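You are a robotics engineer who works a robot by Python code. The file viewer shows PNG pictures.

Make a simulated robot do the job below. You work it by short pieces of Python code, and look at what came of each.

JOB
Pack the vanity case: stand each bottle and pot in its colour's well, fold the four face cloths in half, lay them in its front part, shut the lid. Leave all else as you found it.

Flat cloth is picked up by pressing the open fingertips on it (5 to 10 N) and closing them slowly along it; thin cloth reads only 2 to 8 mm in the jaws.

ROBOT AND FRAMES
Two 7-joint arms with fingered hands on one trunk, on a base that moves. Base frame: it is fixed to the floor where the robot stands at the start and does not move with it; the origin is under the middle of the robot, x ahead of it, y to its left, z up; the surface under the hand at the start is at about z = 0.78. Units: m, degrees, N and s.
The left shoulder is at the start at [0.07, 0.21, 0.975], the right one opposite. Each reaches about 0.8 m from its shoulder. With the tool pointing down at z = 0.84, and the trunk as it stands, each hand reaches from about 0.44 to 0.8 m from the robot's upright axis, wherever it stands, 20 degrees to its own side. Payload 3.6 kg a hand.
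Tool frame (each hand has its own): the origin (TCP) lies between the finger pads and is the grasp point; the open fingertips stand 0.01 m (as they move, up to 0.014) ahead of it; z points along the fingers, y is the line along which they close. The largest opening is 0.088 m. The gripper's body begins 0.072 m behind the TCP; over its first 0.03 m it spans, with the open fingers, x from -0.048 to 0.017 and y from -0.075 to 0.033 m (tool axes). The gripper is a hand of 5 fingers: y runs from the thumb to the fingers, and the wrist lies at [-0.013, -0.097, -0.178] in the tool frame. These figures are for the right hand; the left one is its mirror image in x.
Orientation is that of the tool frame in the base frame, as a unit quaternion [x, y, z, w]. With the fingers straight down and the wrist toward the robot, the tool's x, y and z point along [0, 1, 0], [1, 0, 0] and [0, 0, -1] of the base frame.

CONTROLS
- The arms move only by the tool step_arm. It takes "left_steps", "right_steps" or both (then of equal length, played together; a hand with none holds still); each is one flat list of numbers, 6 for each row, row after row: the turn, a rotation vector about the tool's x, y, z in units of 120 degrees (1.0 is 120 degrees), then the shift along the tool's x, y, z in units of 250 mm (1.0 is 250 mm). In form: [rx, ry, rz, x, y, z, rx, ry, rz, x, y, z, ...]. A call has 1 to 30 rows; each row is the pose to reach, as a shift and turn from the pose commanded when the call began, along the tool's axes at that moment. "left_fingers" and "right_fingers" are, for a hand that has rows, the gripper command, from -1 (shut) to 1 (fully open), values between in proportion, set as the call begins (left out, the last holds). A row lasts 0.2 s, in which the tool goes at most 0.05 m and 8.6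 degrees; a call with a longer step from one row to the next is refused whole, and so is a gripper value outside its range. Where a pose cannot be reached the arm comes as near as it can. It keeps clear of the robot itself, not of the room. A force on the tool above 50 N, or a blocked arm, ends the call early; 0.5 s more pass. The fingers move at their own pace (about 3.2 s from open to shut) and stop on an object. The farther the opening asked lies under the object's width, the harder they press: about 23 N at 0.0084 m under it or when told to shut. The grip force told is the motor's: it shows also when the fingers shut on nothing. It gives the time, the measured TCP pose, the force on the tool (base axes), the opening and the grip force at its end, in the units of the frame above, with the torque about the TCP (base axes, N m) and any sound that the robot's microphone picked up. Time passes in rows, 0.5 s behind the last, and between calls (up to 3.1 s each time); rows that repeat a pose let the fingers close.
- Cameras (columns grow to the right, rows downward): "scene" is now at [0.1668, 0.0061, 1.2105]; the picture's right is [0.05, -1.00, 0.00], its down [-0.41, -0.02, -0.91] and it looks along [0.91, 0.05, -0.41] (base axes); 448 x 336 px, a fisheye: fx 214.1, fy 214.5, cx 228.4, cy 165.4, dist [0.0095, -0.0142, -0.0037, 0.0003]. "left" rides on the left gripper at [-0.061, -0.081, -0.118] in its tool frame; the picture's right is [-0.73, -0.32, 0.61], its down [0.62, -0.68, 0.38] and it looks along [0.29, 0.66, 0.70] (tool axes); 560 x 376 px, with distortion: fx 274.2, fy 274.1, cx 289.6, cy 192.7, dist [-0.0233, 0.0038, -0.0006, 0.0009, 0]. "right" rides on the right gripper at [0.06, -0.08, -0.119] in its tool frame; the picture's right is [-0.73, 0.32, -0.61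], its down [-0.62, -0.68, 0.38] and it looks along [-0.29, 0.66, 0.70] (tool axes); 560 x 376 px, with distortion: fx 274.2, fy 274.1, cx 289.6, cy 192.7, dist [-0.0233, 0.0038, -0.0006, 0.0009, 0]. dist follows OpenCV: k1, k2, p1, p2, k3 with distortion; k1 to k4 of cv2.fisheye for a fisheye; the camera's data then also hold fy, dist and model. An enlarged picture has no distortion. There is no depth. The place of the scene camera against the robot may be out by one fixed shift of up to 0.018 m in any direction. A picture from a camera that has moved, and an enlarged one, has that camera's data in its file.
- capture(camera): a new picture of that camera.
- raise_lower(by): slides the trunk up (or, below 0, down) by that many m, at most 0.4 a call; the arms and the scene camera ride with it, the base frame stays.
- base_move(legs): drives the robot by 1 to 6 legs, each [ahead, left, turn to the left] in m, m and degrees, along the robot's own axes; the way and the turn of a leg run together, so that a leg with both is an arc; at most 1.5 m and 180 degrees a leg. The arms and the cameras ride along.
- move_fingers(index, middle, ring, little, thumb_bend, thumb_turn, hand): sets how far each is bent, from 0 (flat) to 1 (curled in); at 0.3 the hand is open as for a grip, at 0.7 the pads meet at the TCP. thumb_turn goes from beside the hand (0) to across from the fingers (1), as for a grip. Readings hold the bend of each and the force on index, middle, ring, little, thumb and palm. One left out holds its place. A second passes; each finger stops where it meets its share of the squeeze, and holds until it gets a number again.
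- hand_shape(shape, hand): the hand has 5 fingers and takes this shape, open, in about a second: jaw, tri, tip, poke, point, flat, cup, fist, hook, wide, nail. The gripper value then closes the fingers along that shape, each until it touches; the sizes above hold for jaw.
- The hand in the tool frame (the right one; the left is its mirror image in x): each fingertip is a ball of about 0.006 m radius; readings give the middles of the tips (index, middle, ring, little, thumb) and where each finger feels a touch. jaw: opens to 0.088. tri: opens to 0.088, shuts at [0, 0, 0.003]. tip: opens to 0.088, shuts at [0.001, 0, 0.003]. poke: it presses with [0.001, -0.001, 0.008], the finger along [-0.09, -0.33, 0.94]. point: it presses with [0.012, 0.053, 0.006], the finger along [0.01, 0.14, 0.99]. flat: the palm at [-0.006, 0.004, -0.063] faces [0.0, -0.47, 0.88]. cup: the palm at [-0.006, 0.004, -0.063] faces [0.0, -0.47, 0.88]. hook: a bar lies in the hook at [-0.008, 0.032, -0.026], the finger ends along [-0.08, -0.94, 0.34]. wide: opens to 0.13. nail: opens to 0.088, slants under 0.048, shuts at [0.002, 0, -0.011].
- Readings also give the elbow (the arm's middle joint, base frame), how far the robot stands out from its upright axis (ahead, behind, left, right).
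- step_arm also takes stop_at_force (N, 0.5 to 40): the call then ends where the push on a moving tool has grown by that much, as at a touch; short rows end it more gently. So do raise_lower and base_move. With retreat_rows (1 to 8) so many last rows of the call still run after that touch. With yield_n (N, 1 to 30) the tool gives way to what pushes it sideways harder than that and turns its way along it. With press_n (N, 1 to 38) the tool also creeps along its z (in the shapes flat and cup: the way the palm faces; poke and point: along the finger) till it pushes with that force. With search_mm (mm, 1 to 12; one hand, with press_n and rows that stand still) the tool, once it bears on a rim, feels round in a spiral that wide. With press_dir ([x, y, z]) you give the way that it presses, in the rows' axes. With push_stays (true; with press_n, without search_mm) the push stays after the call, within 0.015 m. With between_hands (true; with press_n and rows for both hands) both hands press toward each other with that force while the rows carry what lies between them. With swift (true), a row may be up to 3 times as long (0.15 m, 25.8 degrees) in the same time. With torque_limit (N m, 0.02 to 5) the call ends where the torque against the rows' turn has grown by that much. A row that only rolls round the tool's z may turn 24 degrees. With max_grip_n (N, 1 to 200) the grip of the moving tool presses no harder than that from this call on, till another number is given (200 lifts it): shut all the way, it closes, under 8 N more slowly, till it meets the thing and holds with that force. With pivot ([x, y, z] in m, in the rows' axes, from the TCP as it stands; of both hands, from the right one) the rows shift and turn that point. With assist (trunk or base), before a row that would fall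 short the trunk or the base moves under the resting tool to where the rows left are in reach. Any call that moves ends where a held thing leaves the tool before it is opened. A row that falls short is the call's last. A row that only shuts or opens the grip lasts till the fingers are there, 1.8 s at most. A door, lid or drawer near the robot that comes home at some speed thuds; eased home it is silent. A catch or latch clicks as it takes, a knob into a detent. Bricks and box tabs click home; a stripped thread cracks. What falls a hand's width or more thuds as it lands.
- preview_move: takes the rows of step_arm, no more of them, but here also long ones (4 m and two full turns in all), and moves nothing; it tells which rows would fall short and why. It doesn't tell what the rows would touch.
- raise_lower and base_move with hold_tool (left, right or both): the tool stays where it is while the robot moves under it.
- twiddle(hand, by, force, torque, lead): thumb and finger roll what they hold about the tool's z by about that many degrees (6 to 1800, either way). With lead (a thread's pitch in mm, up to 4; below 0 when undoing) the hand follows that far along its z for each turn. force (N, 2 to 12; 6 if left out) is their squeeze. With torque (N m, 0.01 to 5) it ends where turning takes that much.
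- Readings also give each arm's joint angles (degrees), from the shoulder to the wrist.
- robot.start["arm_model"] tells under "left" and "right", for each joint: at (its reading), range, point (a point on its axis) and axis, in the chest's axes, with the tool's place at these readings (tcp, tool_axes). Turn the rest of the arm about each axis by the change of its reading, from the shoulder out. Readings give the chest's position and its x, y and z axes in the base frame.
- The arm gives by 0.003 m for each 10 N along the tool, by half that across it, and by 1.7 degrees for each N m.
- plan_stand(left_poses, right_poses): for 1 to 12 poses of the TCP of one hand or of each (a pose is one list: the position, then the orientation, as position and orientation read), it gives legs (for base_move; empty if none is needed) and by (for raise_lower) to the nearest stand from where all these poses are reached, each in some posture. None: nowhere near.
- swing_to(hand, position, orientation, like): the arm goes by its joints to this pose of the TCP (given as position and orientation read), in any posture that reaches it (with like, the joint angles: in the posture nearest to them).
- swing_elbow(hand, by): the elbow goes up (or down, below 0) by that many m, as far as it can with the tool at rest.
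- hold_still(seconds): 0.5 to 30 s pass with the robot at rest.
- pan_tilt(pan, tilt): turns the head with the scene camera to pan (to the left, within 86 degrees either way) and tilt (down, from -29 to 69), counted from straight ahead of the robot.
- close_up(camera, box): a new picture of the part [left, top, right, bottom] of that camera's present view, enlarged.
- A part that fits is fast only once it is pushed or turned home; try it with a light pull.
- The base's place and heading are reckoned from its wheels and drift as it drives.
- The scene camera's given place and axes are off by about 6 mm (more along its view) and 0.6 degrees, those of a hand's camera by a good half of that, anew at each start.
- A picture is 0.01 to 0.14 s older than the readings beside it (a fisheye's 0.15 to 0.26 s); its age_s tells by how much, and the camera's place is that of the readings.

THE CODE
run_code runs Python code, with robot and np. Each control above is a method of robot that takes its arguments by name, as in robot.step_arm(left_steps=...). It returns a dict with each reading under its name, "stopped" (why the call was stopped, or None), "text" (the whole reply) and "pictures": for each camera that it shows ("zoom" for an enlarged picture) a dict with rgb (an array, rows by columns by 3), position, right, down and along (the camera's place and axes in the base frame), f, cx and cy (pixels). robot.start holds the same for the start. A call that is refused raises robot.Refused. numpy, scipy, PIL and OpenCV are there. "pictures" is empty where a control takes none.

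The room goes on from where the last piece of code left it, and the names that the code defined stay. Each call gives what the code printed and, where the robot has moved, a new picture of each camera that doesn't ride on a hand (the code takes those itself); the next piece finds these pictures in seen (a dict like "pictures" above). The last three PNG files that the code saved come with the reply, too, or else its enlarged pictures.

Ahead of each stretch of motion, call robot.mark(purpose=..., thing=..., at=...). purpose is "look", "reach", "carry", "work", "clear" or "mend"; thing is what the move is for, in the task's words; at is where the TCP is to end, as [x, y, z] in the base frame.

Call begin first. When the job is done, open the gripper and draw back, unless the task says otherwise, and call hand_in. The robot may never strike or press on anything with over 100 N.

Request:
begin()

```text
The code runs in /workdir/runs/start0.
t: 0.0
left_position: [0.5195, 0.2321, 1.1699]
left_orientation: [0.706, 0.708, -0.001, -0.001]
left_wrist_force: [0.0, 0.0, 0.0]
left_ft_torque: [0.0, 0.0, 0.0]
left_opening: 0.0877
left_grip_force: 0.1
left_shape: jaw
left_bend: [0.3, 0.3, 0.3, 0.3, 0.3, 0.97]
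left_finger forces: [0.0, 0.0, 0.0, 0.1, 0.0, 0.0]
left_fingertips: [[-0.005, 0.0488, 0.0017], [0.0097, 0.0502, 0.0034], [0.0232, 0.0498, 0.0], [0.0355, 0.0478, -0.0153], [-0.0005, -0.0497, 0.0014]]
left_joint angles: [-21.3, 146.5, 50.9, 74.0, 121.0, -79.7, 28.6]
left_elbow: [0.185, 0.361, 1.219]
right_position: [0.5344, -0.1391, 1.1136]
right_orientation: [0.707, 0.707, -0.001, 0.0]
right_wrist_force: [0.0, 0.0, 0.0]
right_ft_torque: [0.0, 0.0, 0.0]
right_opening: 0.0877
right_grip_force: 0.0
right_shape: jaw
right_bend: [0.3, 0.3, 0.3, 0.3, 0.3, 0.97]
right_finger forces: [0.0, 0.0, 0.0, 0.1, 0.0, 0.0]
right_fingertips: [[0.0044, 0.0493, 0.0023], [-0.0088, 0.0499, 0.003], [-0.0233, 0.0504, 0.0004], [-0.0365, 0.0479, -0.0162], [-0.0003, -0.0496, 0.0009]]
right_joint angles: [154.3, 26.4, -127.3, 82.9, 118.6, -71.2, 43.5]
right_elbow: [0.21, -0.326, 1.224]
trunk travel left (down, up): [-0.511, 0.429]
robot x, y, heading: [-0.0006, 0.0006, 0.3]
stands out: [0.6, 0.27, 0.44, 0.4]
chest position: [0.0024, 0.0003, 0.9753]
chest axes: [[1.0, 0.0, -0.0024], [0.0, 1.0, -0.0003], [0.0024, 0.0003, 1.0]]
head pan, tilt: [2.9, 24.3]
at 0 s; pictures: scene
```

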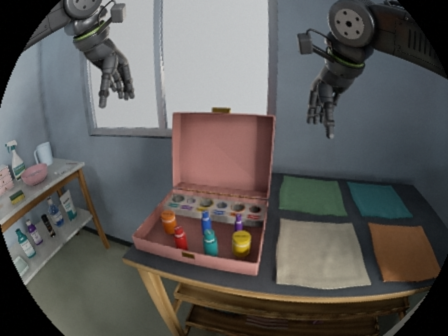

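```python
from PIL import Image
import cv2, json
print({k:v for k,v in robot.start.items() if k not in ('pictures','text')})
def save(p,name,s=1):
    im=Image.fromarray(p['rgb'])
    if s!=1: im=im.resize((int(im.width*s),int(im.height*s)),Image.LANCZOS)
    im.save(name)
def meta(p): return {k:v for k,v in p.items() if k!='rgb'}
r=robot.close_up(camera='scene',box=[125,170,285,290]); z1=r['pictures']['zoom']; print(meta(z1),z1['rgb'].shape); save(z1,'z1.png')
r=robot.capture(camera='left'); l0=r['pictures']['left']; print(meta(l0)); save(l0,'l0.png',2)
r=robot.capture(camera='right'); r0=r['pictures']['right']; print(meta(r0)); save(r0,'r0.png',2)
print(meta(robot.start['pictures']['scene']))
```

```text
{'stopped': None, 't': 0.0, 'left_position': [0.5195, 0.2321, 1.1699], 'left_orientation': [0.706, 0.708, -0.001, -0.001], 'left_wrist_force': [0.0, 0.0, 0.0], 'left_ft_torque': [0.0, 0.0, 0.0], 'left_opening': 0.0877, 'left_grip_force': 0.1, 'left_shape': 'jaw', 'left_bend': [0.3, 0.3, 0.3, 0.3, 0.3, 0.97], 'left_finger forces': [0.0, 0.0, 0.0, 0.1, 0.0, 0.0], 'left_fingertips': [[-0.005, 0.0488, 0.0017], [0.0097, 0.0502, 0.0034], [0.0232, 0.0498, 0.0], [0.0355, 0.0478, -0.0153], [-0.0005, -0.0497, 0.0014]], 'left_joint angles': [-21.3, 146.5, 50.9, 74.0, 121.0, -79.7, 28.6], 'left_elbow': [0.185, 0.361, 1.219], 'right_position': [0.5344, -0.1391, 1.1136], 'right_orientation': [0.707, 0.707, -0.001, 0.0], 'right_wrist_force': [0.0, 0.0, 0.0], 'right_ft_torque': [0.0, 0.0, 0.0], 'right_opening': 0.0877, 'right_grip_force': 0.0, 'right_shape': 'jaw', 'right_bend': [0.3, 0.3, 0.3, 0.3, 0.3, 0.97], 'right_finger forces': [0.0, 0.0, 0.0, 0.1, 0.0, 0.0], 'right_fingertips': [[0.0044, 0.0493, 0.0023], [-0.0088, 0.0499, 0.003], [-0.0233, 0.0504, 0.0004], [-0.0365, 0.0479, -0.0162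], [-0.0003, -0.0496, 0.0009]], 'right_joint angles': [154.3, 26.4, -127.3, 82.9, 118.6, -71.2, 43.5], 'right_elbow': [0.21, -0.326, 1.224], 'trunk travel left (down, up)': [-0.511, 0.429], 'robot x, y, heading': [-0.0006, 0.0006, 0.3], 'stands out': [0.6, 0.27, 0.44, 0.4], 'chest position': [0.0024, 0.0003, 0.9753], 'chest axes': [[1.0, 0.0, -0.0024], [0.0, 1.0, -0.0003], [0.0024, 0.0003, 1.0]], 'head pan, tilt': [2.9, 24.3], 'arm_model': {'left': {'at': [-21.32, 146.55, 50.92, 73.97, 120.96, -79.67, 28.6], 'range': [[-66.0, 170.0], [-23.0, 147.0], [-147.0, 147.0], [2.0, 144.0], [-164.0, 164.0], [-81.0, 81.0], [-172.0, 172.0]], 'point': [[0.0676, 0.1421, 0.0003], [0.0676, 0.21, 0.0004], [0.0954, 0.2607, 0.072], [0.1817, 0.3602, 0.2441], [0.2584, 0.337, 0.2998], [0.4162, 0.2439, 0.3749], [0.4495, 0.2439, 0.3311]], 'axis': [[0.0, -1.0, -0.0003], [0.9325, 0.0001, -0.3613], [-0.3014, -0.551, -0.7781], [0.5982, 0.5262, -0.6044], [-0.7968, 0.4703, -0.3793], [-0.3804, -0.8782, -0.2899], [-0.6047, -0.001, 0.7965]], 'slides': [False, False, False, False, False, False, False], 'tcp': [0.5138, 0.2314, 0.1974], 'tool_axes': [[-0.001, 1.0, 0.0005], [1.0, 0.001, 0.0036], [0.0036, 0.0005, -1.0]]}, 'right': {'at': [154.26, 26.43, -127.32, 82.87, 118.6, -71.15, 43.47], 'range': [[-66.0, 170.0], [-23.0, 147.0], [-147.0, 147.0], [2.0, 144.0], [-164.0, 164.0], [-81.0, 81.0], [-172.0, 172.0]], 'point': [[0.0676, -0.1426, 0.0003], [0.0676, -0.2106, 0.0003], [0.1032, -0.2515, 0.0746], [0.2067, -0.3265, 0.2496], [0.2845, -0.2812, 0.2874], [0.4315, -0.1522, 0.3185], [0.4648, -0.1522, 0.2747]], 'axis': [[0.0, -1.0, -0.0003], [0.9018, 0.0001, -0.4321], [0.387, -0.4454, 0.8074], [-0.6006, 0.5427, 0.5872], [0.7423, 0.6513, 0.1572], [0.5483, -0.7254, 0.4161], [0.6042, -0.0003, -0.7968]], 'slides': [False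, False, False, False, False, False, False], 'tcp': [0.529, -0.1397, 0.141], 'tool_axes': [[-0.0002, 1.0, -0.0005], [1.0, 0.0002, 0.003], [0.003, -0.0005, -1.0]]}}}
{'position': array([0.1668, 0.0061, 1.2105]), 'right': array([ 5.060e-02, -9.987e-01,  2.000e-04]), 'down': array([-0.4139, -0.0211, -0.9101]), 'along': array([ 0.9089,  0.046 , -0.4144]), 'f': 492.9, 'cx': 296.6, 'cy': 40.1, 'age_s': 0.192} (448, 448, 3)
{'position': array([0.4379, 0.1711, 1.2875]), 'right': array([-0.3239, -0.726 , -0.6067]), 'down': array([-0.6818,  0.6237, -0.3823]), 'along': array([ 0.6559,  0.2898, -0.697 ]), 'f': 274.2, 'cx': 289.6, 'cy': 192.7, 'fy': 274.1, 'dist': array([-0.0233,  0.0038, -0.0006,  0.0009,  0.    ]), 'model': 'radial', 'age_s': 0.114}
{'position': array([ 0.455 , -0.0786,  1.233 ]), 'right': array([ 0.3233, -0.726 ,  0.607 ]), 'down': array([-0.6828, -0.623 , -0.3816]), 'along': array([ 0.6552, -0.2911, -0.6971]), 'f': 274.2, 'cx': 289.6, 'cy': 192.7, 'fy': 274.1, 'dist': array([-0.0233,  0.0038, -0.0006,  0.0009,  0.    ]), 'model': 'radial', 'age_s': 0.1}
{'position': array([0.1668, 0.0061, 1.2105]), 'right': array([ 5.060e-02, -9.987e-01,  2.000e-04]), 'down': array([-0.4139, -0.0211, -0.9101]), 'along': array([ 0.9089,  0.046 , -0.4144]), 'f': 214.1, 'cx': 228.4, 'cy': 165.4, 'fy': 214.5, 'dist': array([ 0.0095, -0.0142, -0.0037,  0.0003]), 'model': 'fisheye', 'age_s': 0.192}
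at 0 s; pictures: z1.png, l0.png, r0.png
```

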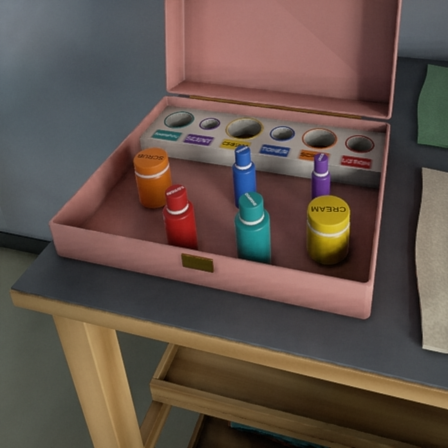

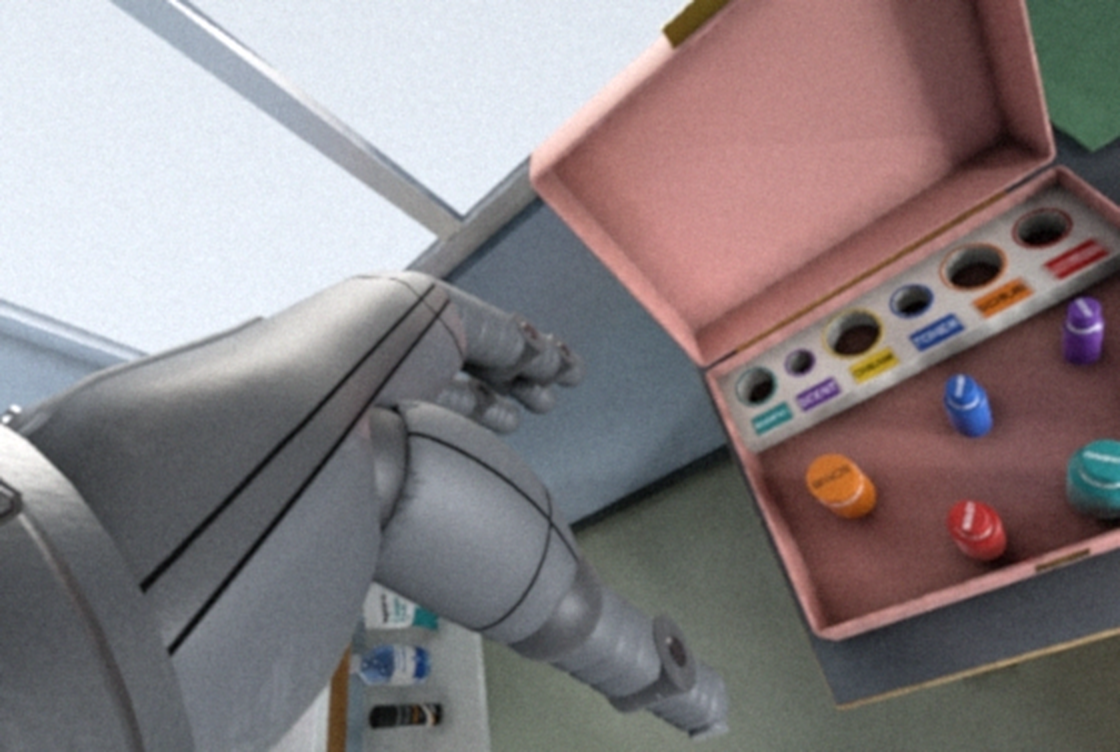

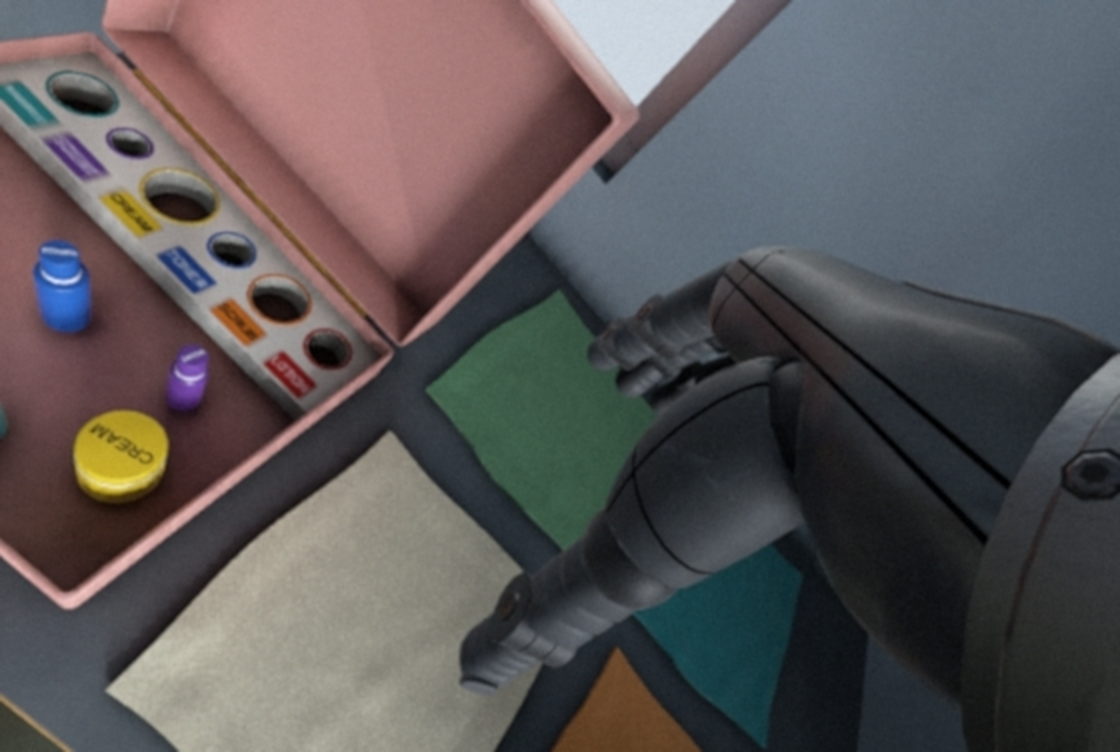

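```python
from scipy.spatial.transform import Rotation as Rot
from PIL import ImageDraw
def ray(p,u,v):
    m=p.get('model')
    fy=p.get('fy',p['f'])
    K=np.array([[p['f'],0,p['cx']],[0,fy,p['cy']],[0,0,1.]])
    pt=np.array([[[u,v]]],float)
    if m=='fisheye': x,y=cv2.fisheye.undistortPoints(pt,K,np.array(p['dist'],float))[0,0]
    elif m=='radial': x,y=cv2.undistortPoints(pt,K,np.array(p['dist'],float))[0,0]
    else: x,y=(u-p['cx'])/p['f'],(v-p['cy'])/fy
    d=np.array(p['right'])*x+np.array(p['down'])*y+np.array(p['along'])
    return np.array(p['position']),d/np.linalg.norm(d)
def proj(p,P):
    P=np.atleast_2d(np.array(P,float))-p['position']
    c=np.stack([P@p['right'],P@p['down'],P@p['along']],1)
    m=p.get('model'); fy=p.get('fy',p['f'])
    K=np.array([[p['f'],0,p['cx']],[0,fy,p['cy']],[0,0,1.]])
    if m=='fisheye': return cv2.fisheye.projectPoints(c[None],np.zeros(3),np.zeros(3),K,np.array(p['dist'],float))[0][0]
    if m=='radial': return cv2.projectPoints(c,np.zeros(3),np.zeros(3),K,np.array(p['dist'],float))[0][:,0]
    return np.stack([c[:,0]/c[:,2]*p['f']+p['cx'],c[:,1]/c[:,2]*fy+p['cy']],1)
def onz(p,u,v,z):
    o,d=ray(p,u,v); return o+d*(z-o[2])/d[2]
def tri(*obs):
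    A=np.zeros((3,3));b=np.zeros(3);rs=[]
    for p,u,v in obs:
        o,d=ray(p,u,v);M=np.eye(3)-np.outer(d,d);A+=M;b+=M@o;rs.append((o,M))
    X=np.linalg.solve(A,b)
    return X.round(4),[round(float(np.linalg.norm(M@(X-o)))*1000,1) for o,M in rs]
def zoom(cam,box,name=None,s=2):
    z=robot.close_up(camera=cam,box=box)['pictures']['zoom']
    if name: save(z,name,s)
    return z
np.set_printoptions(precision=4,suppress=True,linewidth=160)
zs=zoom('scene',[155,178,275,298],'zs.png')
zl=zoom('left',[340,70,560,290],'zl.png')
zr=zoom('right',[0,10,260,270],'zr.png')
for z in (zs,zl,zr): print(meta(z),z['rgb'].shape)
```

```text
{'position': array([0.1668, 0.0061, 1.2105]), 'right': array([ 0.0506, -0.9987,  0.0002]), 'down': array([-0.4139, -0.0211, -0.9101]), 'along': array([ 0.9089,  0.046 , -0.4144]), 'f': 652.0, 'cx': 275.6, 'cy': -38.7, 'age_s': 0.192} (448, 448, 3)
{'position': array([0.4379, 0.1711, 1.2875]), 'right': array([-0.3239, -0.726 , -0.6067]), 'down': array([-0.6818,  0.6237, -0.3823]), 'along': array([ 0.6559,  0.2898, -0.697 ]), 'f': 458.4, 'cx': 57.2, 'cy': 208.9, 'age_s': 0.114} (375, 560, 3)
{'position': array([ 0.455 , -0.0786,  1.233 ]), 'right': array([ 0.3233, -0.726 ,  0.607 ]), 'down': array([-0.6828, -0.623 , -0.3816]), 'along': array([ 0.6552, -0.2911, -0.6971]), 'f': 384.7, 'cx': 421.7, 'cy': 263.7, 'age_s': 0.1} (375, 560, 3)
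at 0 s; pictures: zs.png, zl.png, zr.png
```

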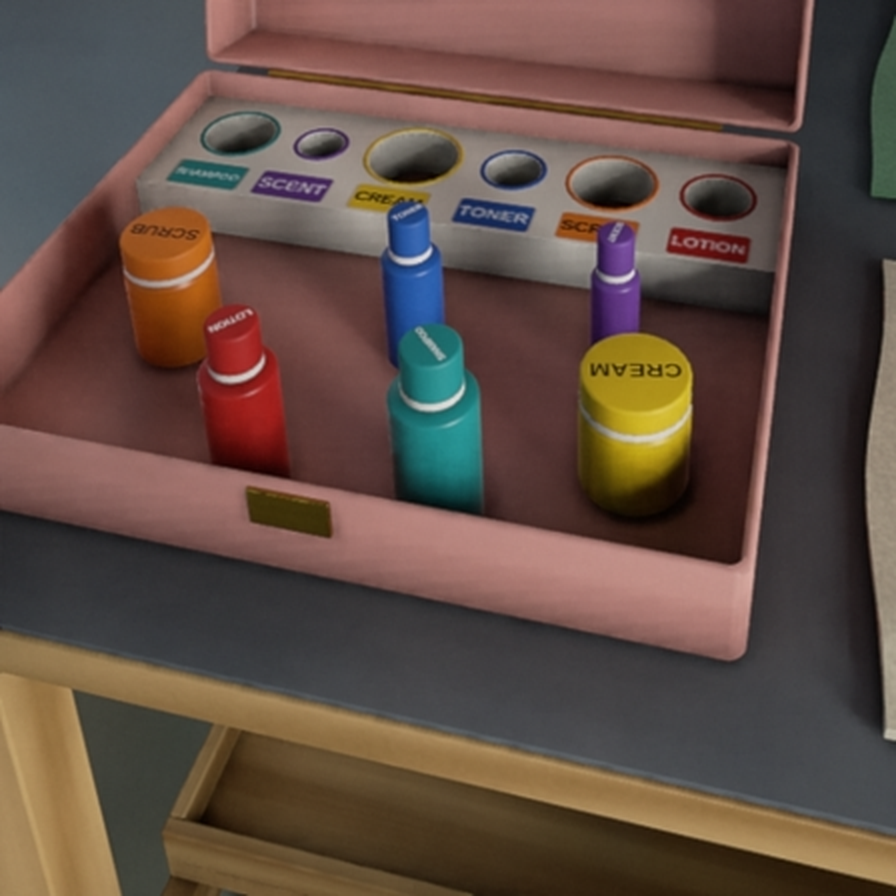

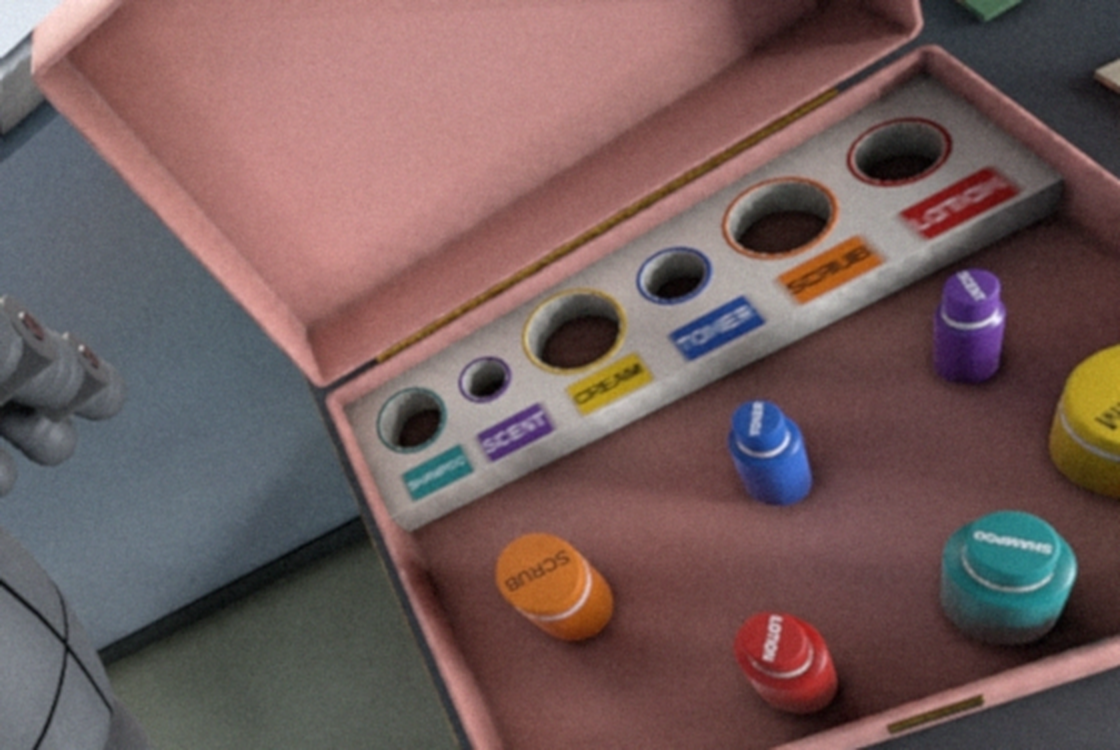

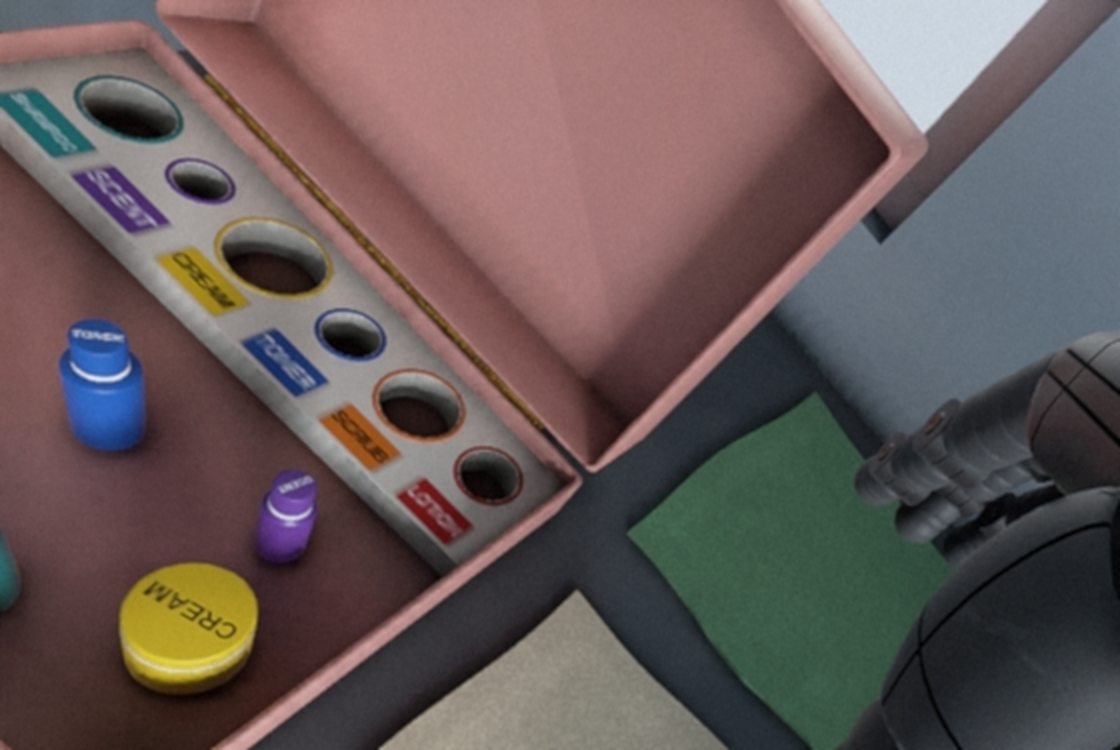

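```python
def h(p,U,V,s=2): return (p,(U+.5)/s-.5,(V+.5)/s-.5)
W={'teal':[(240,133),(411,419),(129,108)],'purple':[(321,144),(485,379),(200,181)],'yellow':[(413,157),(575,331),(273,257)],'blue':[(513,169),(674,275),(350,334)],'orange':[(612,182),(780,217),(419,405)],'red':[(718,197),(899,151),(488,476)]}
for k,(a,b,c) in W.items():
    print(k,tri(h(zs,*a),h(zl,*b),h(zr,*c)),tri(h(zl,*b),h(zr,*c)))
B={'orange':[(165,231),(540,572),None],'red':[(231,321),(773,639),None],'blue':[(408,211),(758,420),(98,335)],'teal':[(431,343),(1012,543),None],'purple':[(617,232),(970,287),(295,485)],'yellow':[(636,371),None,(188,612)]}
for k,v in B.items():
    o=[h(p,*x) for p,x in zip((zs,zl,zr),v) if x]
    print(k,tri(*o), tri(*o[1:]) if len(o)==3 else '')
z2=zoom('scene',[265,165,448,310],'z2.png')
z3=zoom('scene',[140,95,300,255],'z3.png')
z4=zoom('right',[0,180,400,376],'z4.png')
```

```text
teal (array([0.7272, 0.1976, 0.8303]), [1.8, 6.7, 5.1]) (array([0.7291, 0.1995, 0.8261]), [5.8, 5.8])
purple (array([0.7189, 0.1537, 0.8305]), [2.1, 6.7, 5.0]) (array([0.7208, 0.1555, 0.8263]), [5.7, 5.7])
yellow (array([0.7083, 0.1052, 0.8322]), [2.2, 6.5, 5.1]) (array([0.7094, 0.1066, 0.8295]), [5.7, 5.7])
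blue (array([0.6998, 0.0547, 0.8326]), [2.7, 6.4, 4.9]) (array([0.7008, 0.0561, 0.8298]), [5.5, 5.5])
orange (array([0.6903, 0.0064, 0.8336]), [3.2, 6.2, 4.8]) (array([0.6909, 0.0078, 0.8316]), [5.3, 5.3])
red (array([ 0.6813, -0.0437,  0.8333]), [3.7, 5.8, 4.7]) (array([ 0.6815, -0.0419,  0.8323]), [4.9, 4.9])
orange (array([0.5966, 0.1915, 0.8691]), [3.2, 3.2]) 
red (array([0.5242, 0.1418, 0.8875]), [3.2, 3.2]) 
blue (array([0.6003, 0.0891, 0.8806]), [2.3, 7.5, 6.1]) (array([0.6009, 0.0905, 0.8778]), [6.7, 6.7])
teal (array([0.5123, 0.0685, 0.891 ]), [3.7, 3.7]) 
purple (array([0.5987, 0.0046, 0.8748]), [3.4, 6.7, 5.4]) (array([0.599 , 0.0062, 0.8728]), [5.8, 5.8])
yellow (array([ 0.5458, -0.0035,  0.8544]), [3.3, 3.3])
at 0 s; pictures: z2.png, z3.png, z4.png
```

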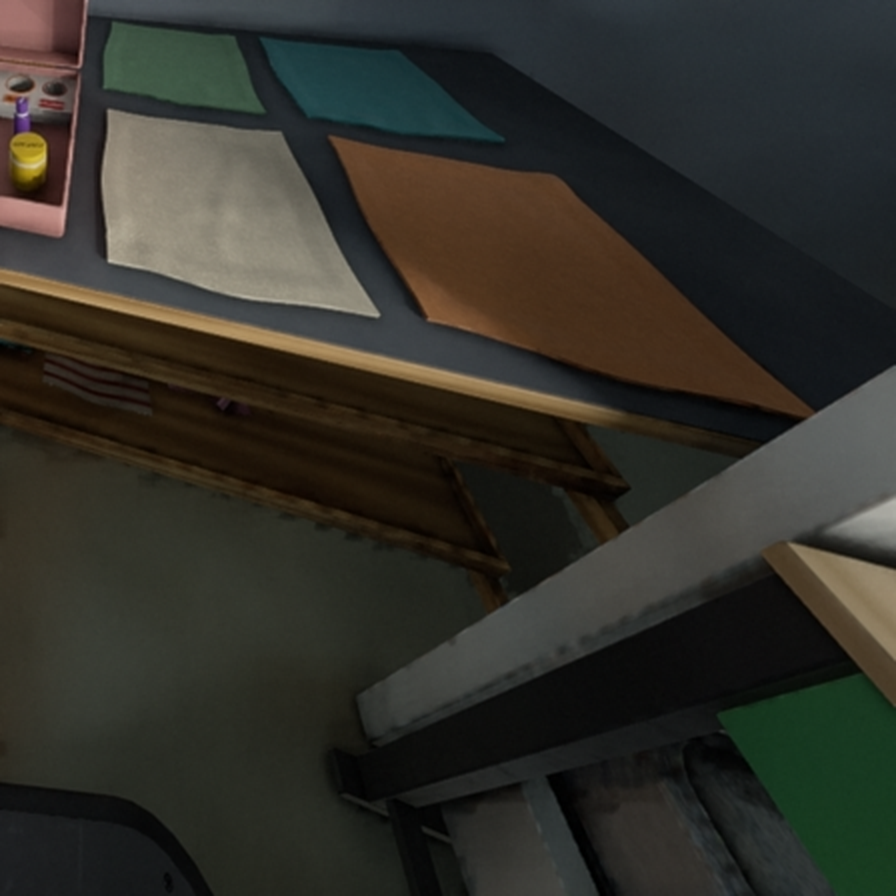

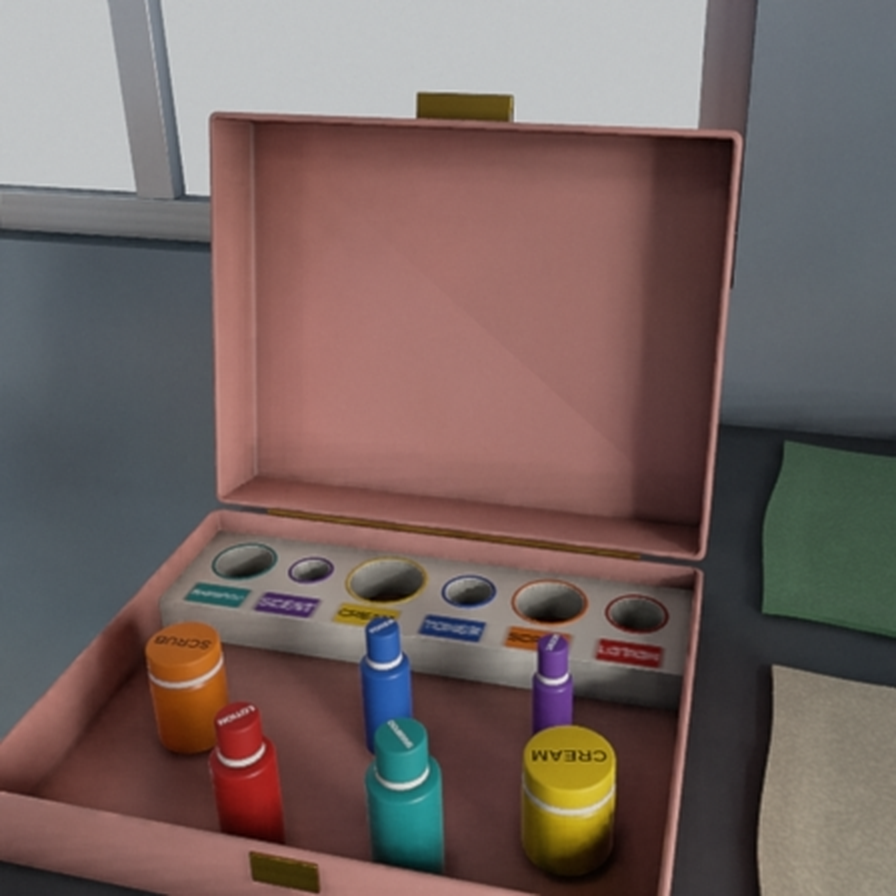

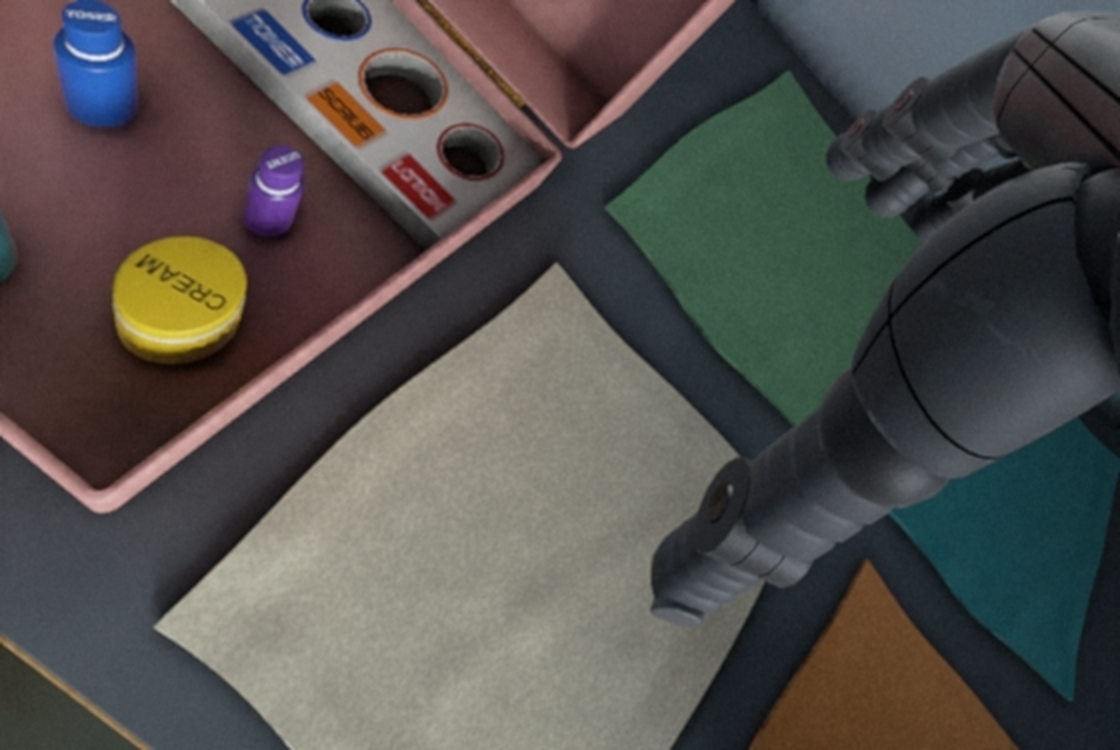

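```python
pts={
'lid_TL':[h(z3,212,116),h(l0,531,163)],
'lid_TR':[h(z3,741,134),h(zr,925,145)],
'case_BR':[h(zs,797,145),h(zl,927,46),h(zr,580,483)],
'case_BL':[h(zs,205,72),h(zl,329,397),h(zr,150,25)],
'hingeL':[h(zs,270,72),h(zl,379,358),h(zr,208,78)],
'hingeR':[h(zs,722,127),h(zl,836,93),h(zr,543,428)],
'case_FR':[h(zs,745,568),h(z4,102,505)],
'beige_FL':[h(z2,108,261),h(z4,155,627)],
'beige_BL':[h(z2,107,111),h(z4,557,263),h(zl,1094,76)],
'green_FL':[h(z2,104,89),h(z4,606,208),h(zl,985,21)],
'green_BL':[h(z2,112,22),h(z4,789,71)],
'orange_BL':[h(z2,329,136),h(z4,867,560)],
'teal_FR':[h(z2,505,141),h(z4,1071,702)],
}
for k,o in pts.items(): print(k,tri(*o))
for nm,cs in {'beige':[(108,261),(107,111),(281,131),(380,317)],'green':[(104,89),(112,22),(234,35),(266,113)],'teal':[(306,116),(260,38),(399,50),(505,141)],'orange':[(427,319),(329,136),(555,176),(815,417)],'table':[(0,270),(600,405),(492,54),(890,318),(90,17)]}.items():
    print(nm,[onz(*h(z2,*c),0.785).round(3).tolist() for c in cs])
sc=robot.capture(camera='scene')['pictures']['scene']; save(sc,'sc.png',3)
```

```text
lid_TL (array([0.8195, 0.2128, 1.0928]), [2.5, 2.5])
lid_TR (array([ 0.7825, -0.0978,  1.0914]), [1.0, 1.0])
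case_BR (array([ 0.7078, -0.0824,  0.8452]), [4.7, 5.6, 3.4])
case_BL (array([0.7679, 0.226 , 0.8405]), [2.3, 7.7, 5.7])
hingeL (array([0.7628, 0.1893, 0.8451]), [2.3, 6.6, 4.4])
hingeR (array([ 0.7177, -0.0471,  0.8479]), [4.1, 7.4, 4.9])
case_FR (array([ 0.4733, -0.0398,  0.8394]), [2.5, 2.5])
beige_FL (array([ 0.4479, -0.0836,  0.7975]), [4.1, 4.1])
beige_BL (array([ 0.6713, -0.1216,  0.8044]), [3.9, 5.9, 6.3])
green_FL (array([ 0.7249, -0.1258,  0.8043]), [4.6, 4.8, 5.8])
green_BL (array([ 0.9413, -0.1802,  0.8168]), [2.2, 2.2])
orange_BL (array([ 0.6333, -0.4132,  0.8042]), [6.3, 6.3])
teal_FR (array([ 0.6322, -0.6389,  0.8052]), [7.2, 7.2])
beige [[0.455, -0.09, 0.785], [0.696, -0.132, 0.785], [0.664, -0.378, 0.785], [0.415, -0.332, 0.785]]
green [[0.754, -0.137, 0.785], [1.003, -0.197, 0.785], [0.956, -0.441, 0.785], [0.704, -0.378, 0.785]]
teal [[0.7, -0.435, 0.785], [0.946, -0.489, 0.785], [0.911, -0.737, 0.785], [0.659, -0.685, 0.785]]
orange [[0.415, -0.374, 0.785], [0.657, -0.442, 0.785], [0.597, -0.683, 0.785], [0.359, -0.613, 0.785]]
table [[0.44, 0.021, 0.785], [0.358, -0.456, 0.785], [0.904, -0.904, 0.785], [0.438, -0.802, 0.785], [1.025, -0.152, 0.785]]
at 0 s; pictures: sc.png
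```

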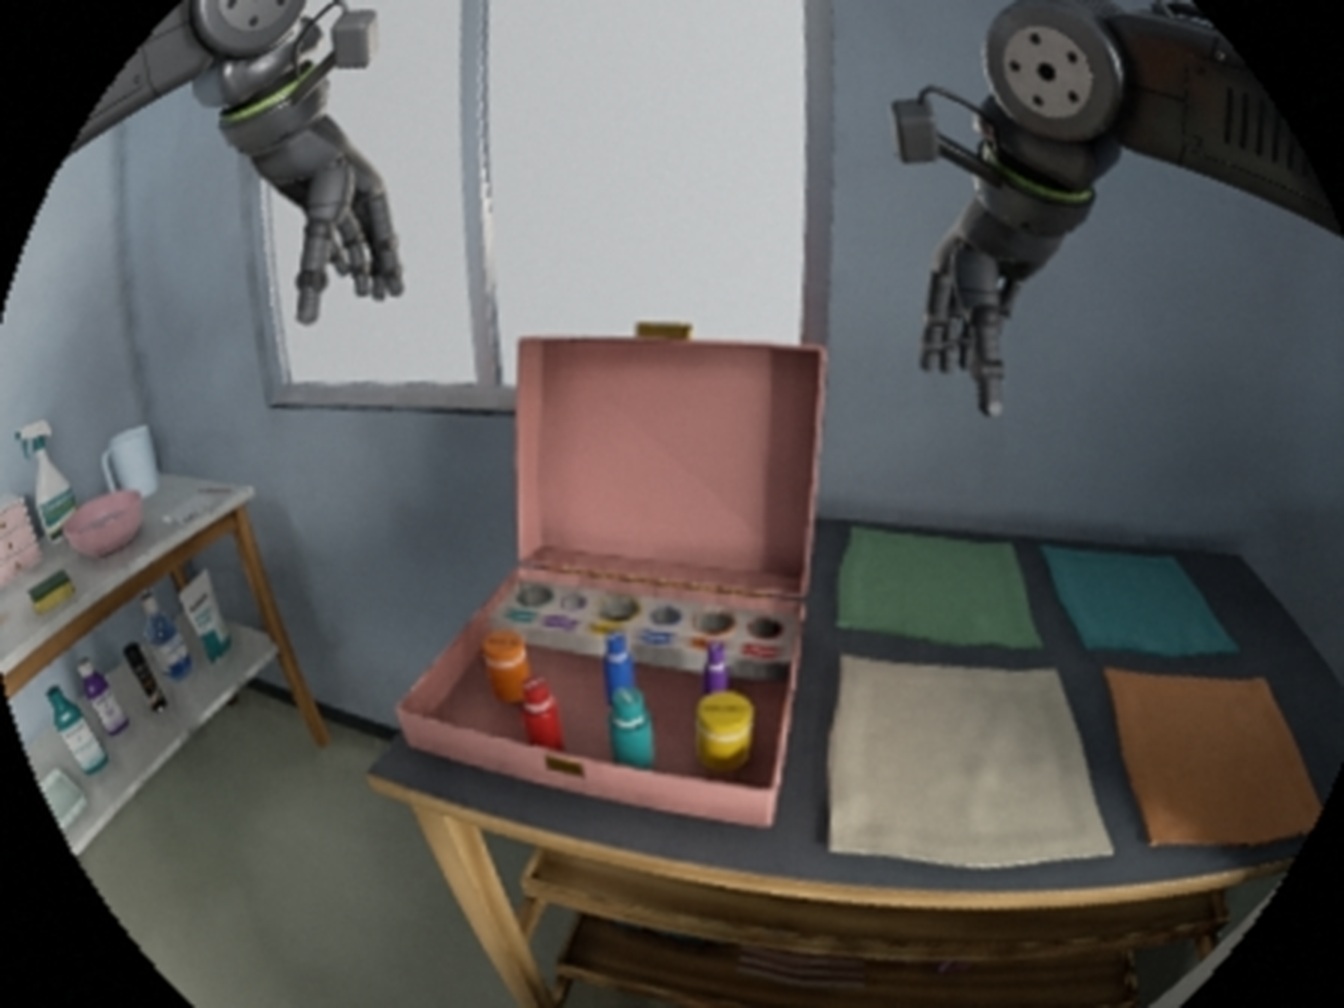

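```python
S=robot.start
def pose(r,hand): return np.array(r[hand+'_position'],float),Rot.from_quat(r[hand+'_orientation'])
def tips(r,hand):
    p,R=pose(r,hand); return p+R.apply(np.array(r[hand+'_fingertips']))
def overlay(p,name,P,s=2,rad=None,col=(255,0,0),lines=None):
    im=Image.fromarray(p['rgb']).resize((p['rgb'].shape[1]*s,p['rgb'].shape[0]*s),Image.LANCZOS); d=ImageDraw.Draw(im)
    if P is not None and len(P):
        uv=(proj(p,P)+.5)*s-.5
        for (u,v),X in zip(uv,np.atleast_2d(P)):
            rr=3 if rad is None else rad*p['f']*s/np.dot(X-p['position'],p['along'])
            if rr>0: d.ellipse([u-rr,v-rr,u+rr,v+rr],outline=col)
    for L in lines or []:
        uv=(proj(p,L)+.5)*s-.5; d.line([tuple(x) for x in uv],fill=col)
    if name: im.save(name)
    return im
a=zoom('scene',[85,60,145,120]); b=zoom('scene',[290,85,350,145])
ia=overlay(a,None,tips(S,'left'),rad=.006); ib=overlay(b,None,tips(S,'right'),rad=.006)
im=Image.new('RGB',(1792,896)); im.paste(ia,(0,0)); im.paste(ib,(896,0)); im.save('a.png')
c=zoom('left',[200,140,400,376]); d=zoom('right',[180,130,400,376])
overlay(c,'c.png',tips(S,'left'),rad=.006); overlay(d,'d.png',tips(S,'right'),rad=.006)
```

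```text
at 0 s; pictures: a.png, c.png, d.png
```

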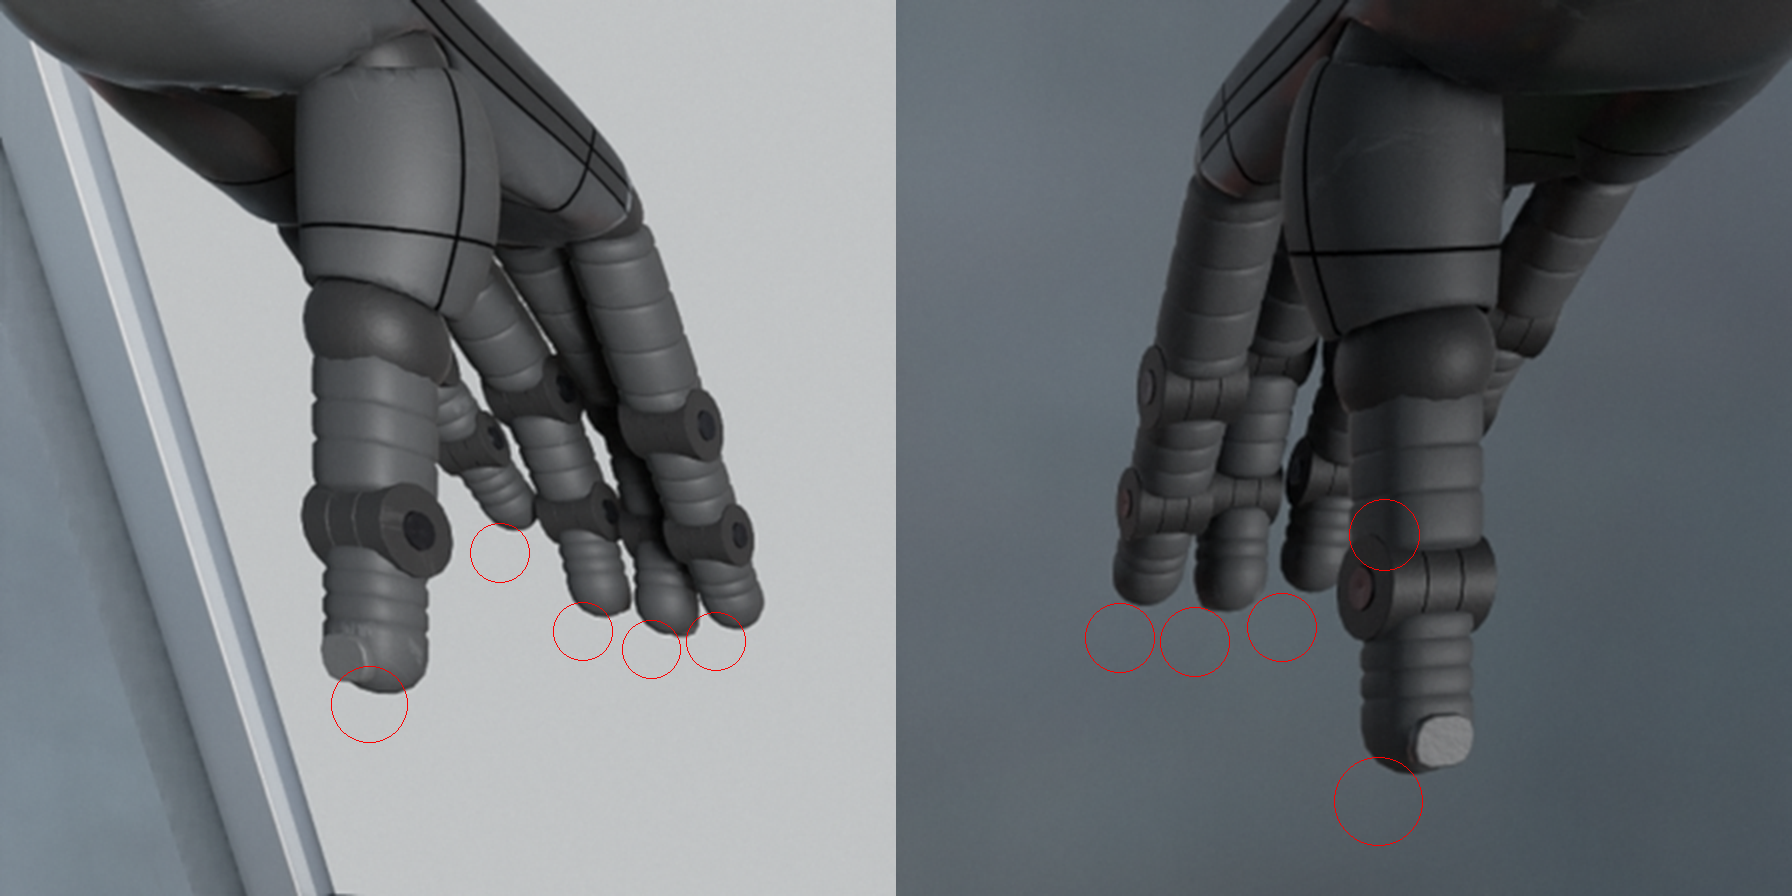

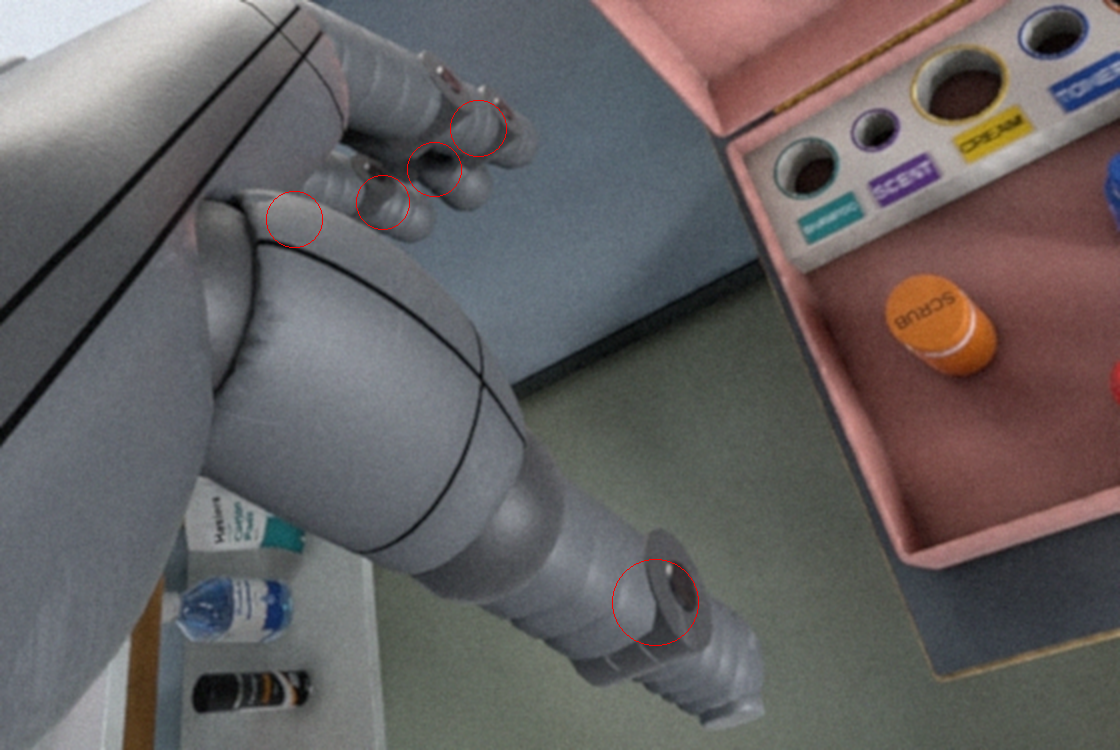

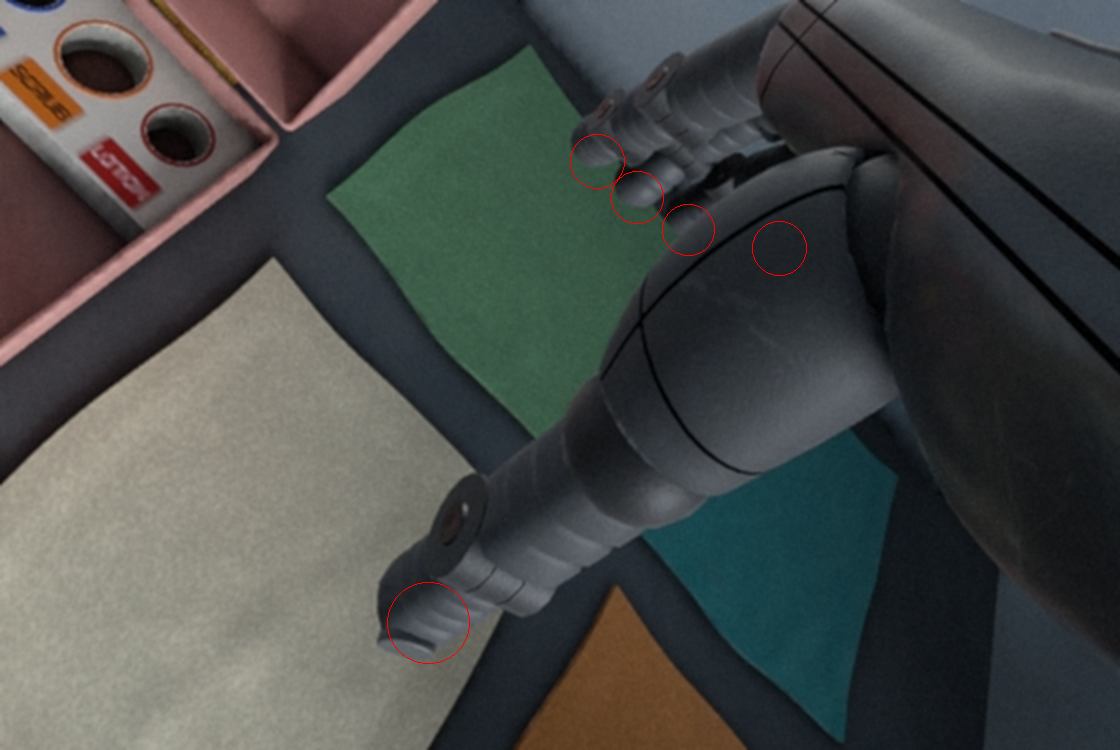

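```python
from scipy.optimize import least_squares
CAL={'scene':np.zeros(6),'left':np.zeros(6),'right':np.zeros(6)}
for p in (zs,z1,z2,z3,sc,a,b): p['cam']='scene'
for p in (zl,l0,c): p['cam']='left'
for p in (zr,r0,z4,d): p['cam']='right'
def zoom(cam,box,name=None,s=2):
    z=robot.close_up(camera=cam,box=box)['pictures']['zoom']; z['cam']=cam
    if name: save(z,name,s)
    return z
def cap(cam,name=None,s=2):
    z=robot.capture(camera=cam)['pictures'][cam]; z['cam']=cam
    if name: save(z,name,s)
    return z
def cor(p,cal=None):
    e=(cal or CAL)[p['cam']]
    M=np.stack([p['right'],p['down'],p['along']],1)
    U,_,Vt=np.linalg.svd(M); M=U@Vt
    q=dict(p); q['position']=p['position']+M@e[:3]
    M2=M@Rot.from_rotvec(e[3:]).as_matrix()
    q['right'],q['down'],q['along']=M2.T
    return q
OBS={}  # name -> list of (p,u,v)
for k,(a_,b_,c_) in W.items(): OBS['w_'+k]=[h(zs,*a_),h(zl,*b_),h(zr,*c_)]
for k,v in B.items(): OBS['b_'+k]=[h(p,*x) for p,x in zip((zs,zl,zr),v) if x]
OBS.update(pts)
tl,tr=tips(S,'left'),tips(S,'right')
KNOWN=[(h(a,733,596),tl[0],.0008),(h(a,667,603),tl[1],.0008),(h(a,598,585),tl[2],.0008),(h(a,380,648),tl[4],.0015),
(h(b,251,571),tr[0],.0008),(h(b,335,576),tr[1],.0008),(h(b,419,557),tr[2],.0008),(h(b,516,724),tr[4],.0015),
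(h(c,510,141),tl[0],.0007),(h(c,464,183),tl[1],.0007),(h(c,406,215),tl[2],.0007),(h(c,716,675),tl[4],.0015),
(h(d,597,143),tr[0],.0007),(h(d,636,182),tr[1],.0007),(h(d,425,608),tr[4],.0015)]
LEVEL=[([k for k in OBS if k.startswith('w_')],.0003),(['beige_FL','beige_BL','green_FL','green_BL','orange_BL','teal_FR'],.002),(['case_BR','case_BL','case_FR'],.002),(['hingeL','hingeR'],.001),(['lid_TL','lid_TR'],.002)]
SIG={}
def BA(verbose=True):
    names=list(OBS); X0=np.array([tri(*[(cor(p),u,v) for p,u,v in OBS[n]])[0] for n in names])
    def local(o):
        p,u,v=o; _,d=ray(p,u,v); M=np.stack([p['right'],p['down'],p['along']],1); U,_,Vt=np.linalg.svd(M); M=U@Vt
        dl=M.T@d; e1=np.cross(dl,[0,1,0]); e1/=np.linalg.norm(e1); e2=np.cross(dl,e1)
        return p['cam'],np.array(p['position']),M,np.stack([e1,e2])
    L=[(i,local(o),SIG.get(n,.0006 if n[:2] in('w_','b_') else .0015)) for i,n in enumerate(names) for o in OBS[n]]
    K=[(local(o),X,s) for o,X,s in KNOWN]
    cams=['scene','left','right']
    def f(x):
        e={c_:x[6*i:6*i+6] for i,c_ in enumerate(cams)}; X=x[18:].reshape(-1,3)
        Rr={c_:Rot.from_rotvec(e[c_][3:]).as_matrix() for c_ in cams}
        out=[]
        for i,(c_,o,M,E),s in L: out.append(E@(Rr[c_].T@(M.T@(X[i]-o)-e[c_][:3]))/s)
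        for (c_,o,M,E),Xk,s in K: out.append(E@(Rr[c_].T@(M.T@(Xk-o)-e[c_][:3]))/s)
        for ns,s in LEVEL:
            z=np.array([X[names.index(n),2] for n in ns]); out.append((z-z.mean())/s)
        out+= [e['scene'][:3]/.012,e['scene'][3:]/.01,e['left'][:3]/.004,e['left'][3:]/.006,e['right'][:3]/.004,e['right'][3:]/.006]
        return np.concatenate(out)
    x0=np.concatenate([CAL[c_] for c_ in cams]+[X0.ravel()])
    s=least_squares(f,x0,loss='soft_l1',f_scale=2)
    for i,c_ in enumerate(cams): CAL[c_]=s.x[6*i:6*i+6]
    P=dict(zip(names,s.x[18:].reshape(-1,3)))
    if verbose:
        print('cost',s.cost,len(s.fun))
        for c_ in cams: print(c_,(CAL[c_][:3]*1000).round(1),np.degrees(CAL[c_][3:]).round(2))
        for n in names: print(n,P[n].round(4),tri(*[(cor(p),u,v) for p,u,v in OBS[n]])[1])
    return P
P=BA()
```

```text
cost 27.656530378041687 195
scene [-4.1  9.7  2.3] [-0.06 -0.1   0.33]
left [-6.9 -2.9  9.2] [-0.08  0.01 -0.02]
right [0.4 4.3 0.4] [ 0.17 -0.06 -0.31]
w_teal [0.7399 0.207  0.8121] [0.0, 0.0, 0.0]
w_purple [0.7317 0.1617 0.8121] [0.2, 0.1, 0.2]
w_yellow [0.722  0.1118 0.8122] [0.2, 0.2, 0.3]
w_blue [0.7136 0.0595 0.8121] [0.1, 0.0, 0.1]
w_orange [0.7045 0.0092 0.8122] [0.1, 0.1, 0.2]
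w_red [ 0.6953 -0.0429  0.8121] [0.2, 0.4, 0.4]
b_orange [0.6125 0.2015 0.8471] [0.1, 0.1]
b_red [0.5365 0.1494 0.8667] [0.2, 0.2]
b_blue [0.6094 0.0947 0.8631] [0.2, 0.6, 0.5]
b_teal [0.524  0.0731 0.8705] [0.0, 0.0]
b_purple [0.6086 0.0071 0.8558] [0.3, 0.2, 0.2]
b_yellow [ 0.5471 -0.0008  0.8387] [0.1, 0.1]
lid_TL [0.8513 0.2254 1.0766] [5.8, 5.8]
lid_TR [ 0.8153 -0.1003  1.0743] [0.7, 0.7]
case_BR [ 0.7238 -0.0834  0.8233] [0.9, 1.1, 1.3]
case_BL [0.7812 0.2361 0.8235] [1.0, 1.2, 1.1]
hingeL [0.7773 0.1987 0.8267] [0.4, 0.3, 0.6]
hingeR [ 0.7338 -0.0465  0.8265] [0.8, 1.4, 0.7]
case_FR [ 0.4726 -0.0383  0.8241] [1.6, 1.6]
beige_FL [ 0.4468 -0.083   0.7819] [0.7, 0.7]
beige_BL [ 0.6854 -0.1242  0.7813] [0.7, 0.8, 0.7]
green_FL [ 0.7415 -0.1285  0.781 ] [0.3, 0.3, 0.0]
green_BL [ 0.9799 -0.1868  0.7823] [0.2, 0.2]
orange_BL [ 0.6425 -0.425   0.7818] [0.2, 0.2]
teal_FR [ 0.6426 -0.6597  0.7819] [0.2, 0.2]
at 0 s; pictures: none, as the robot has not moved
```

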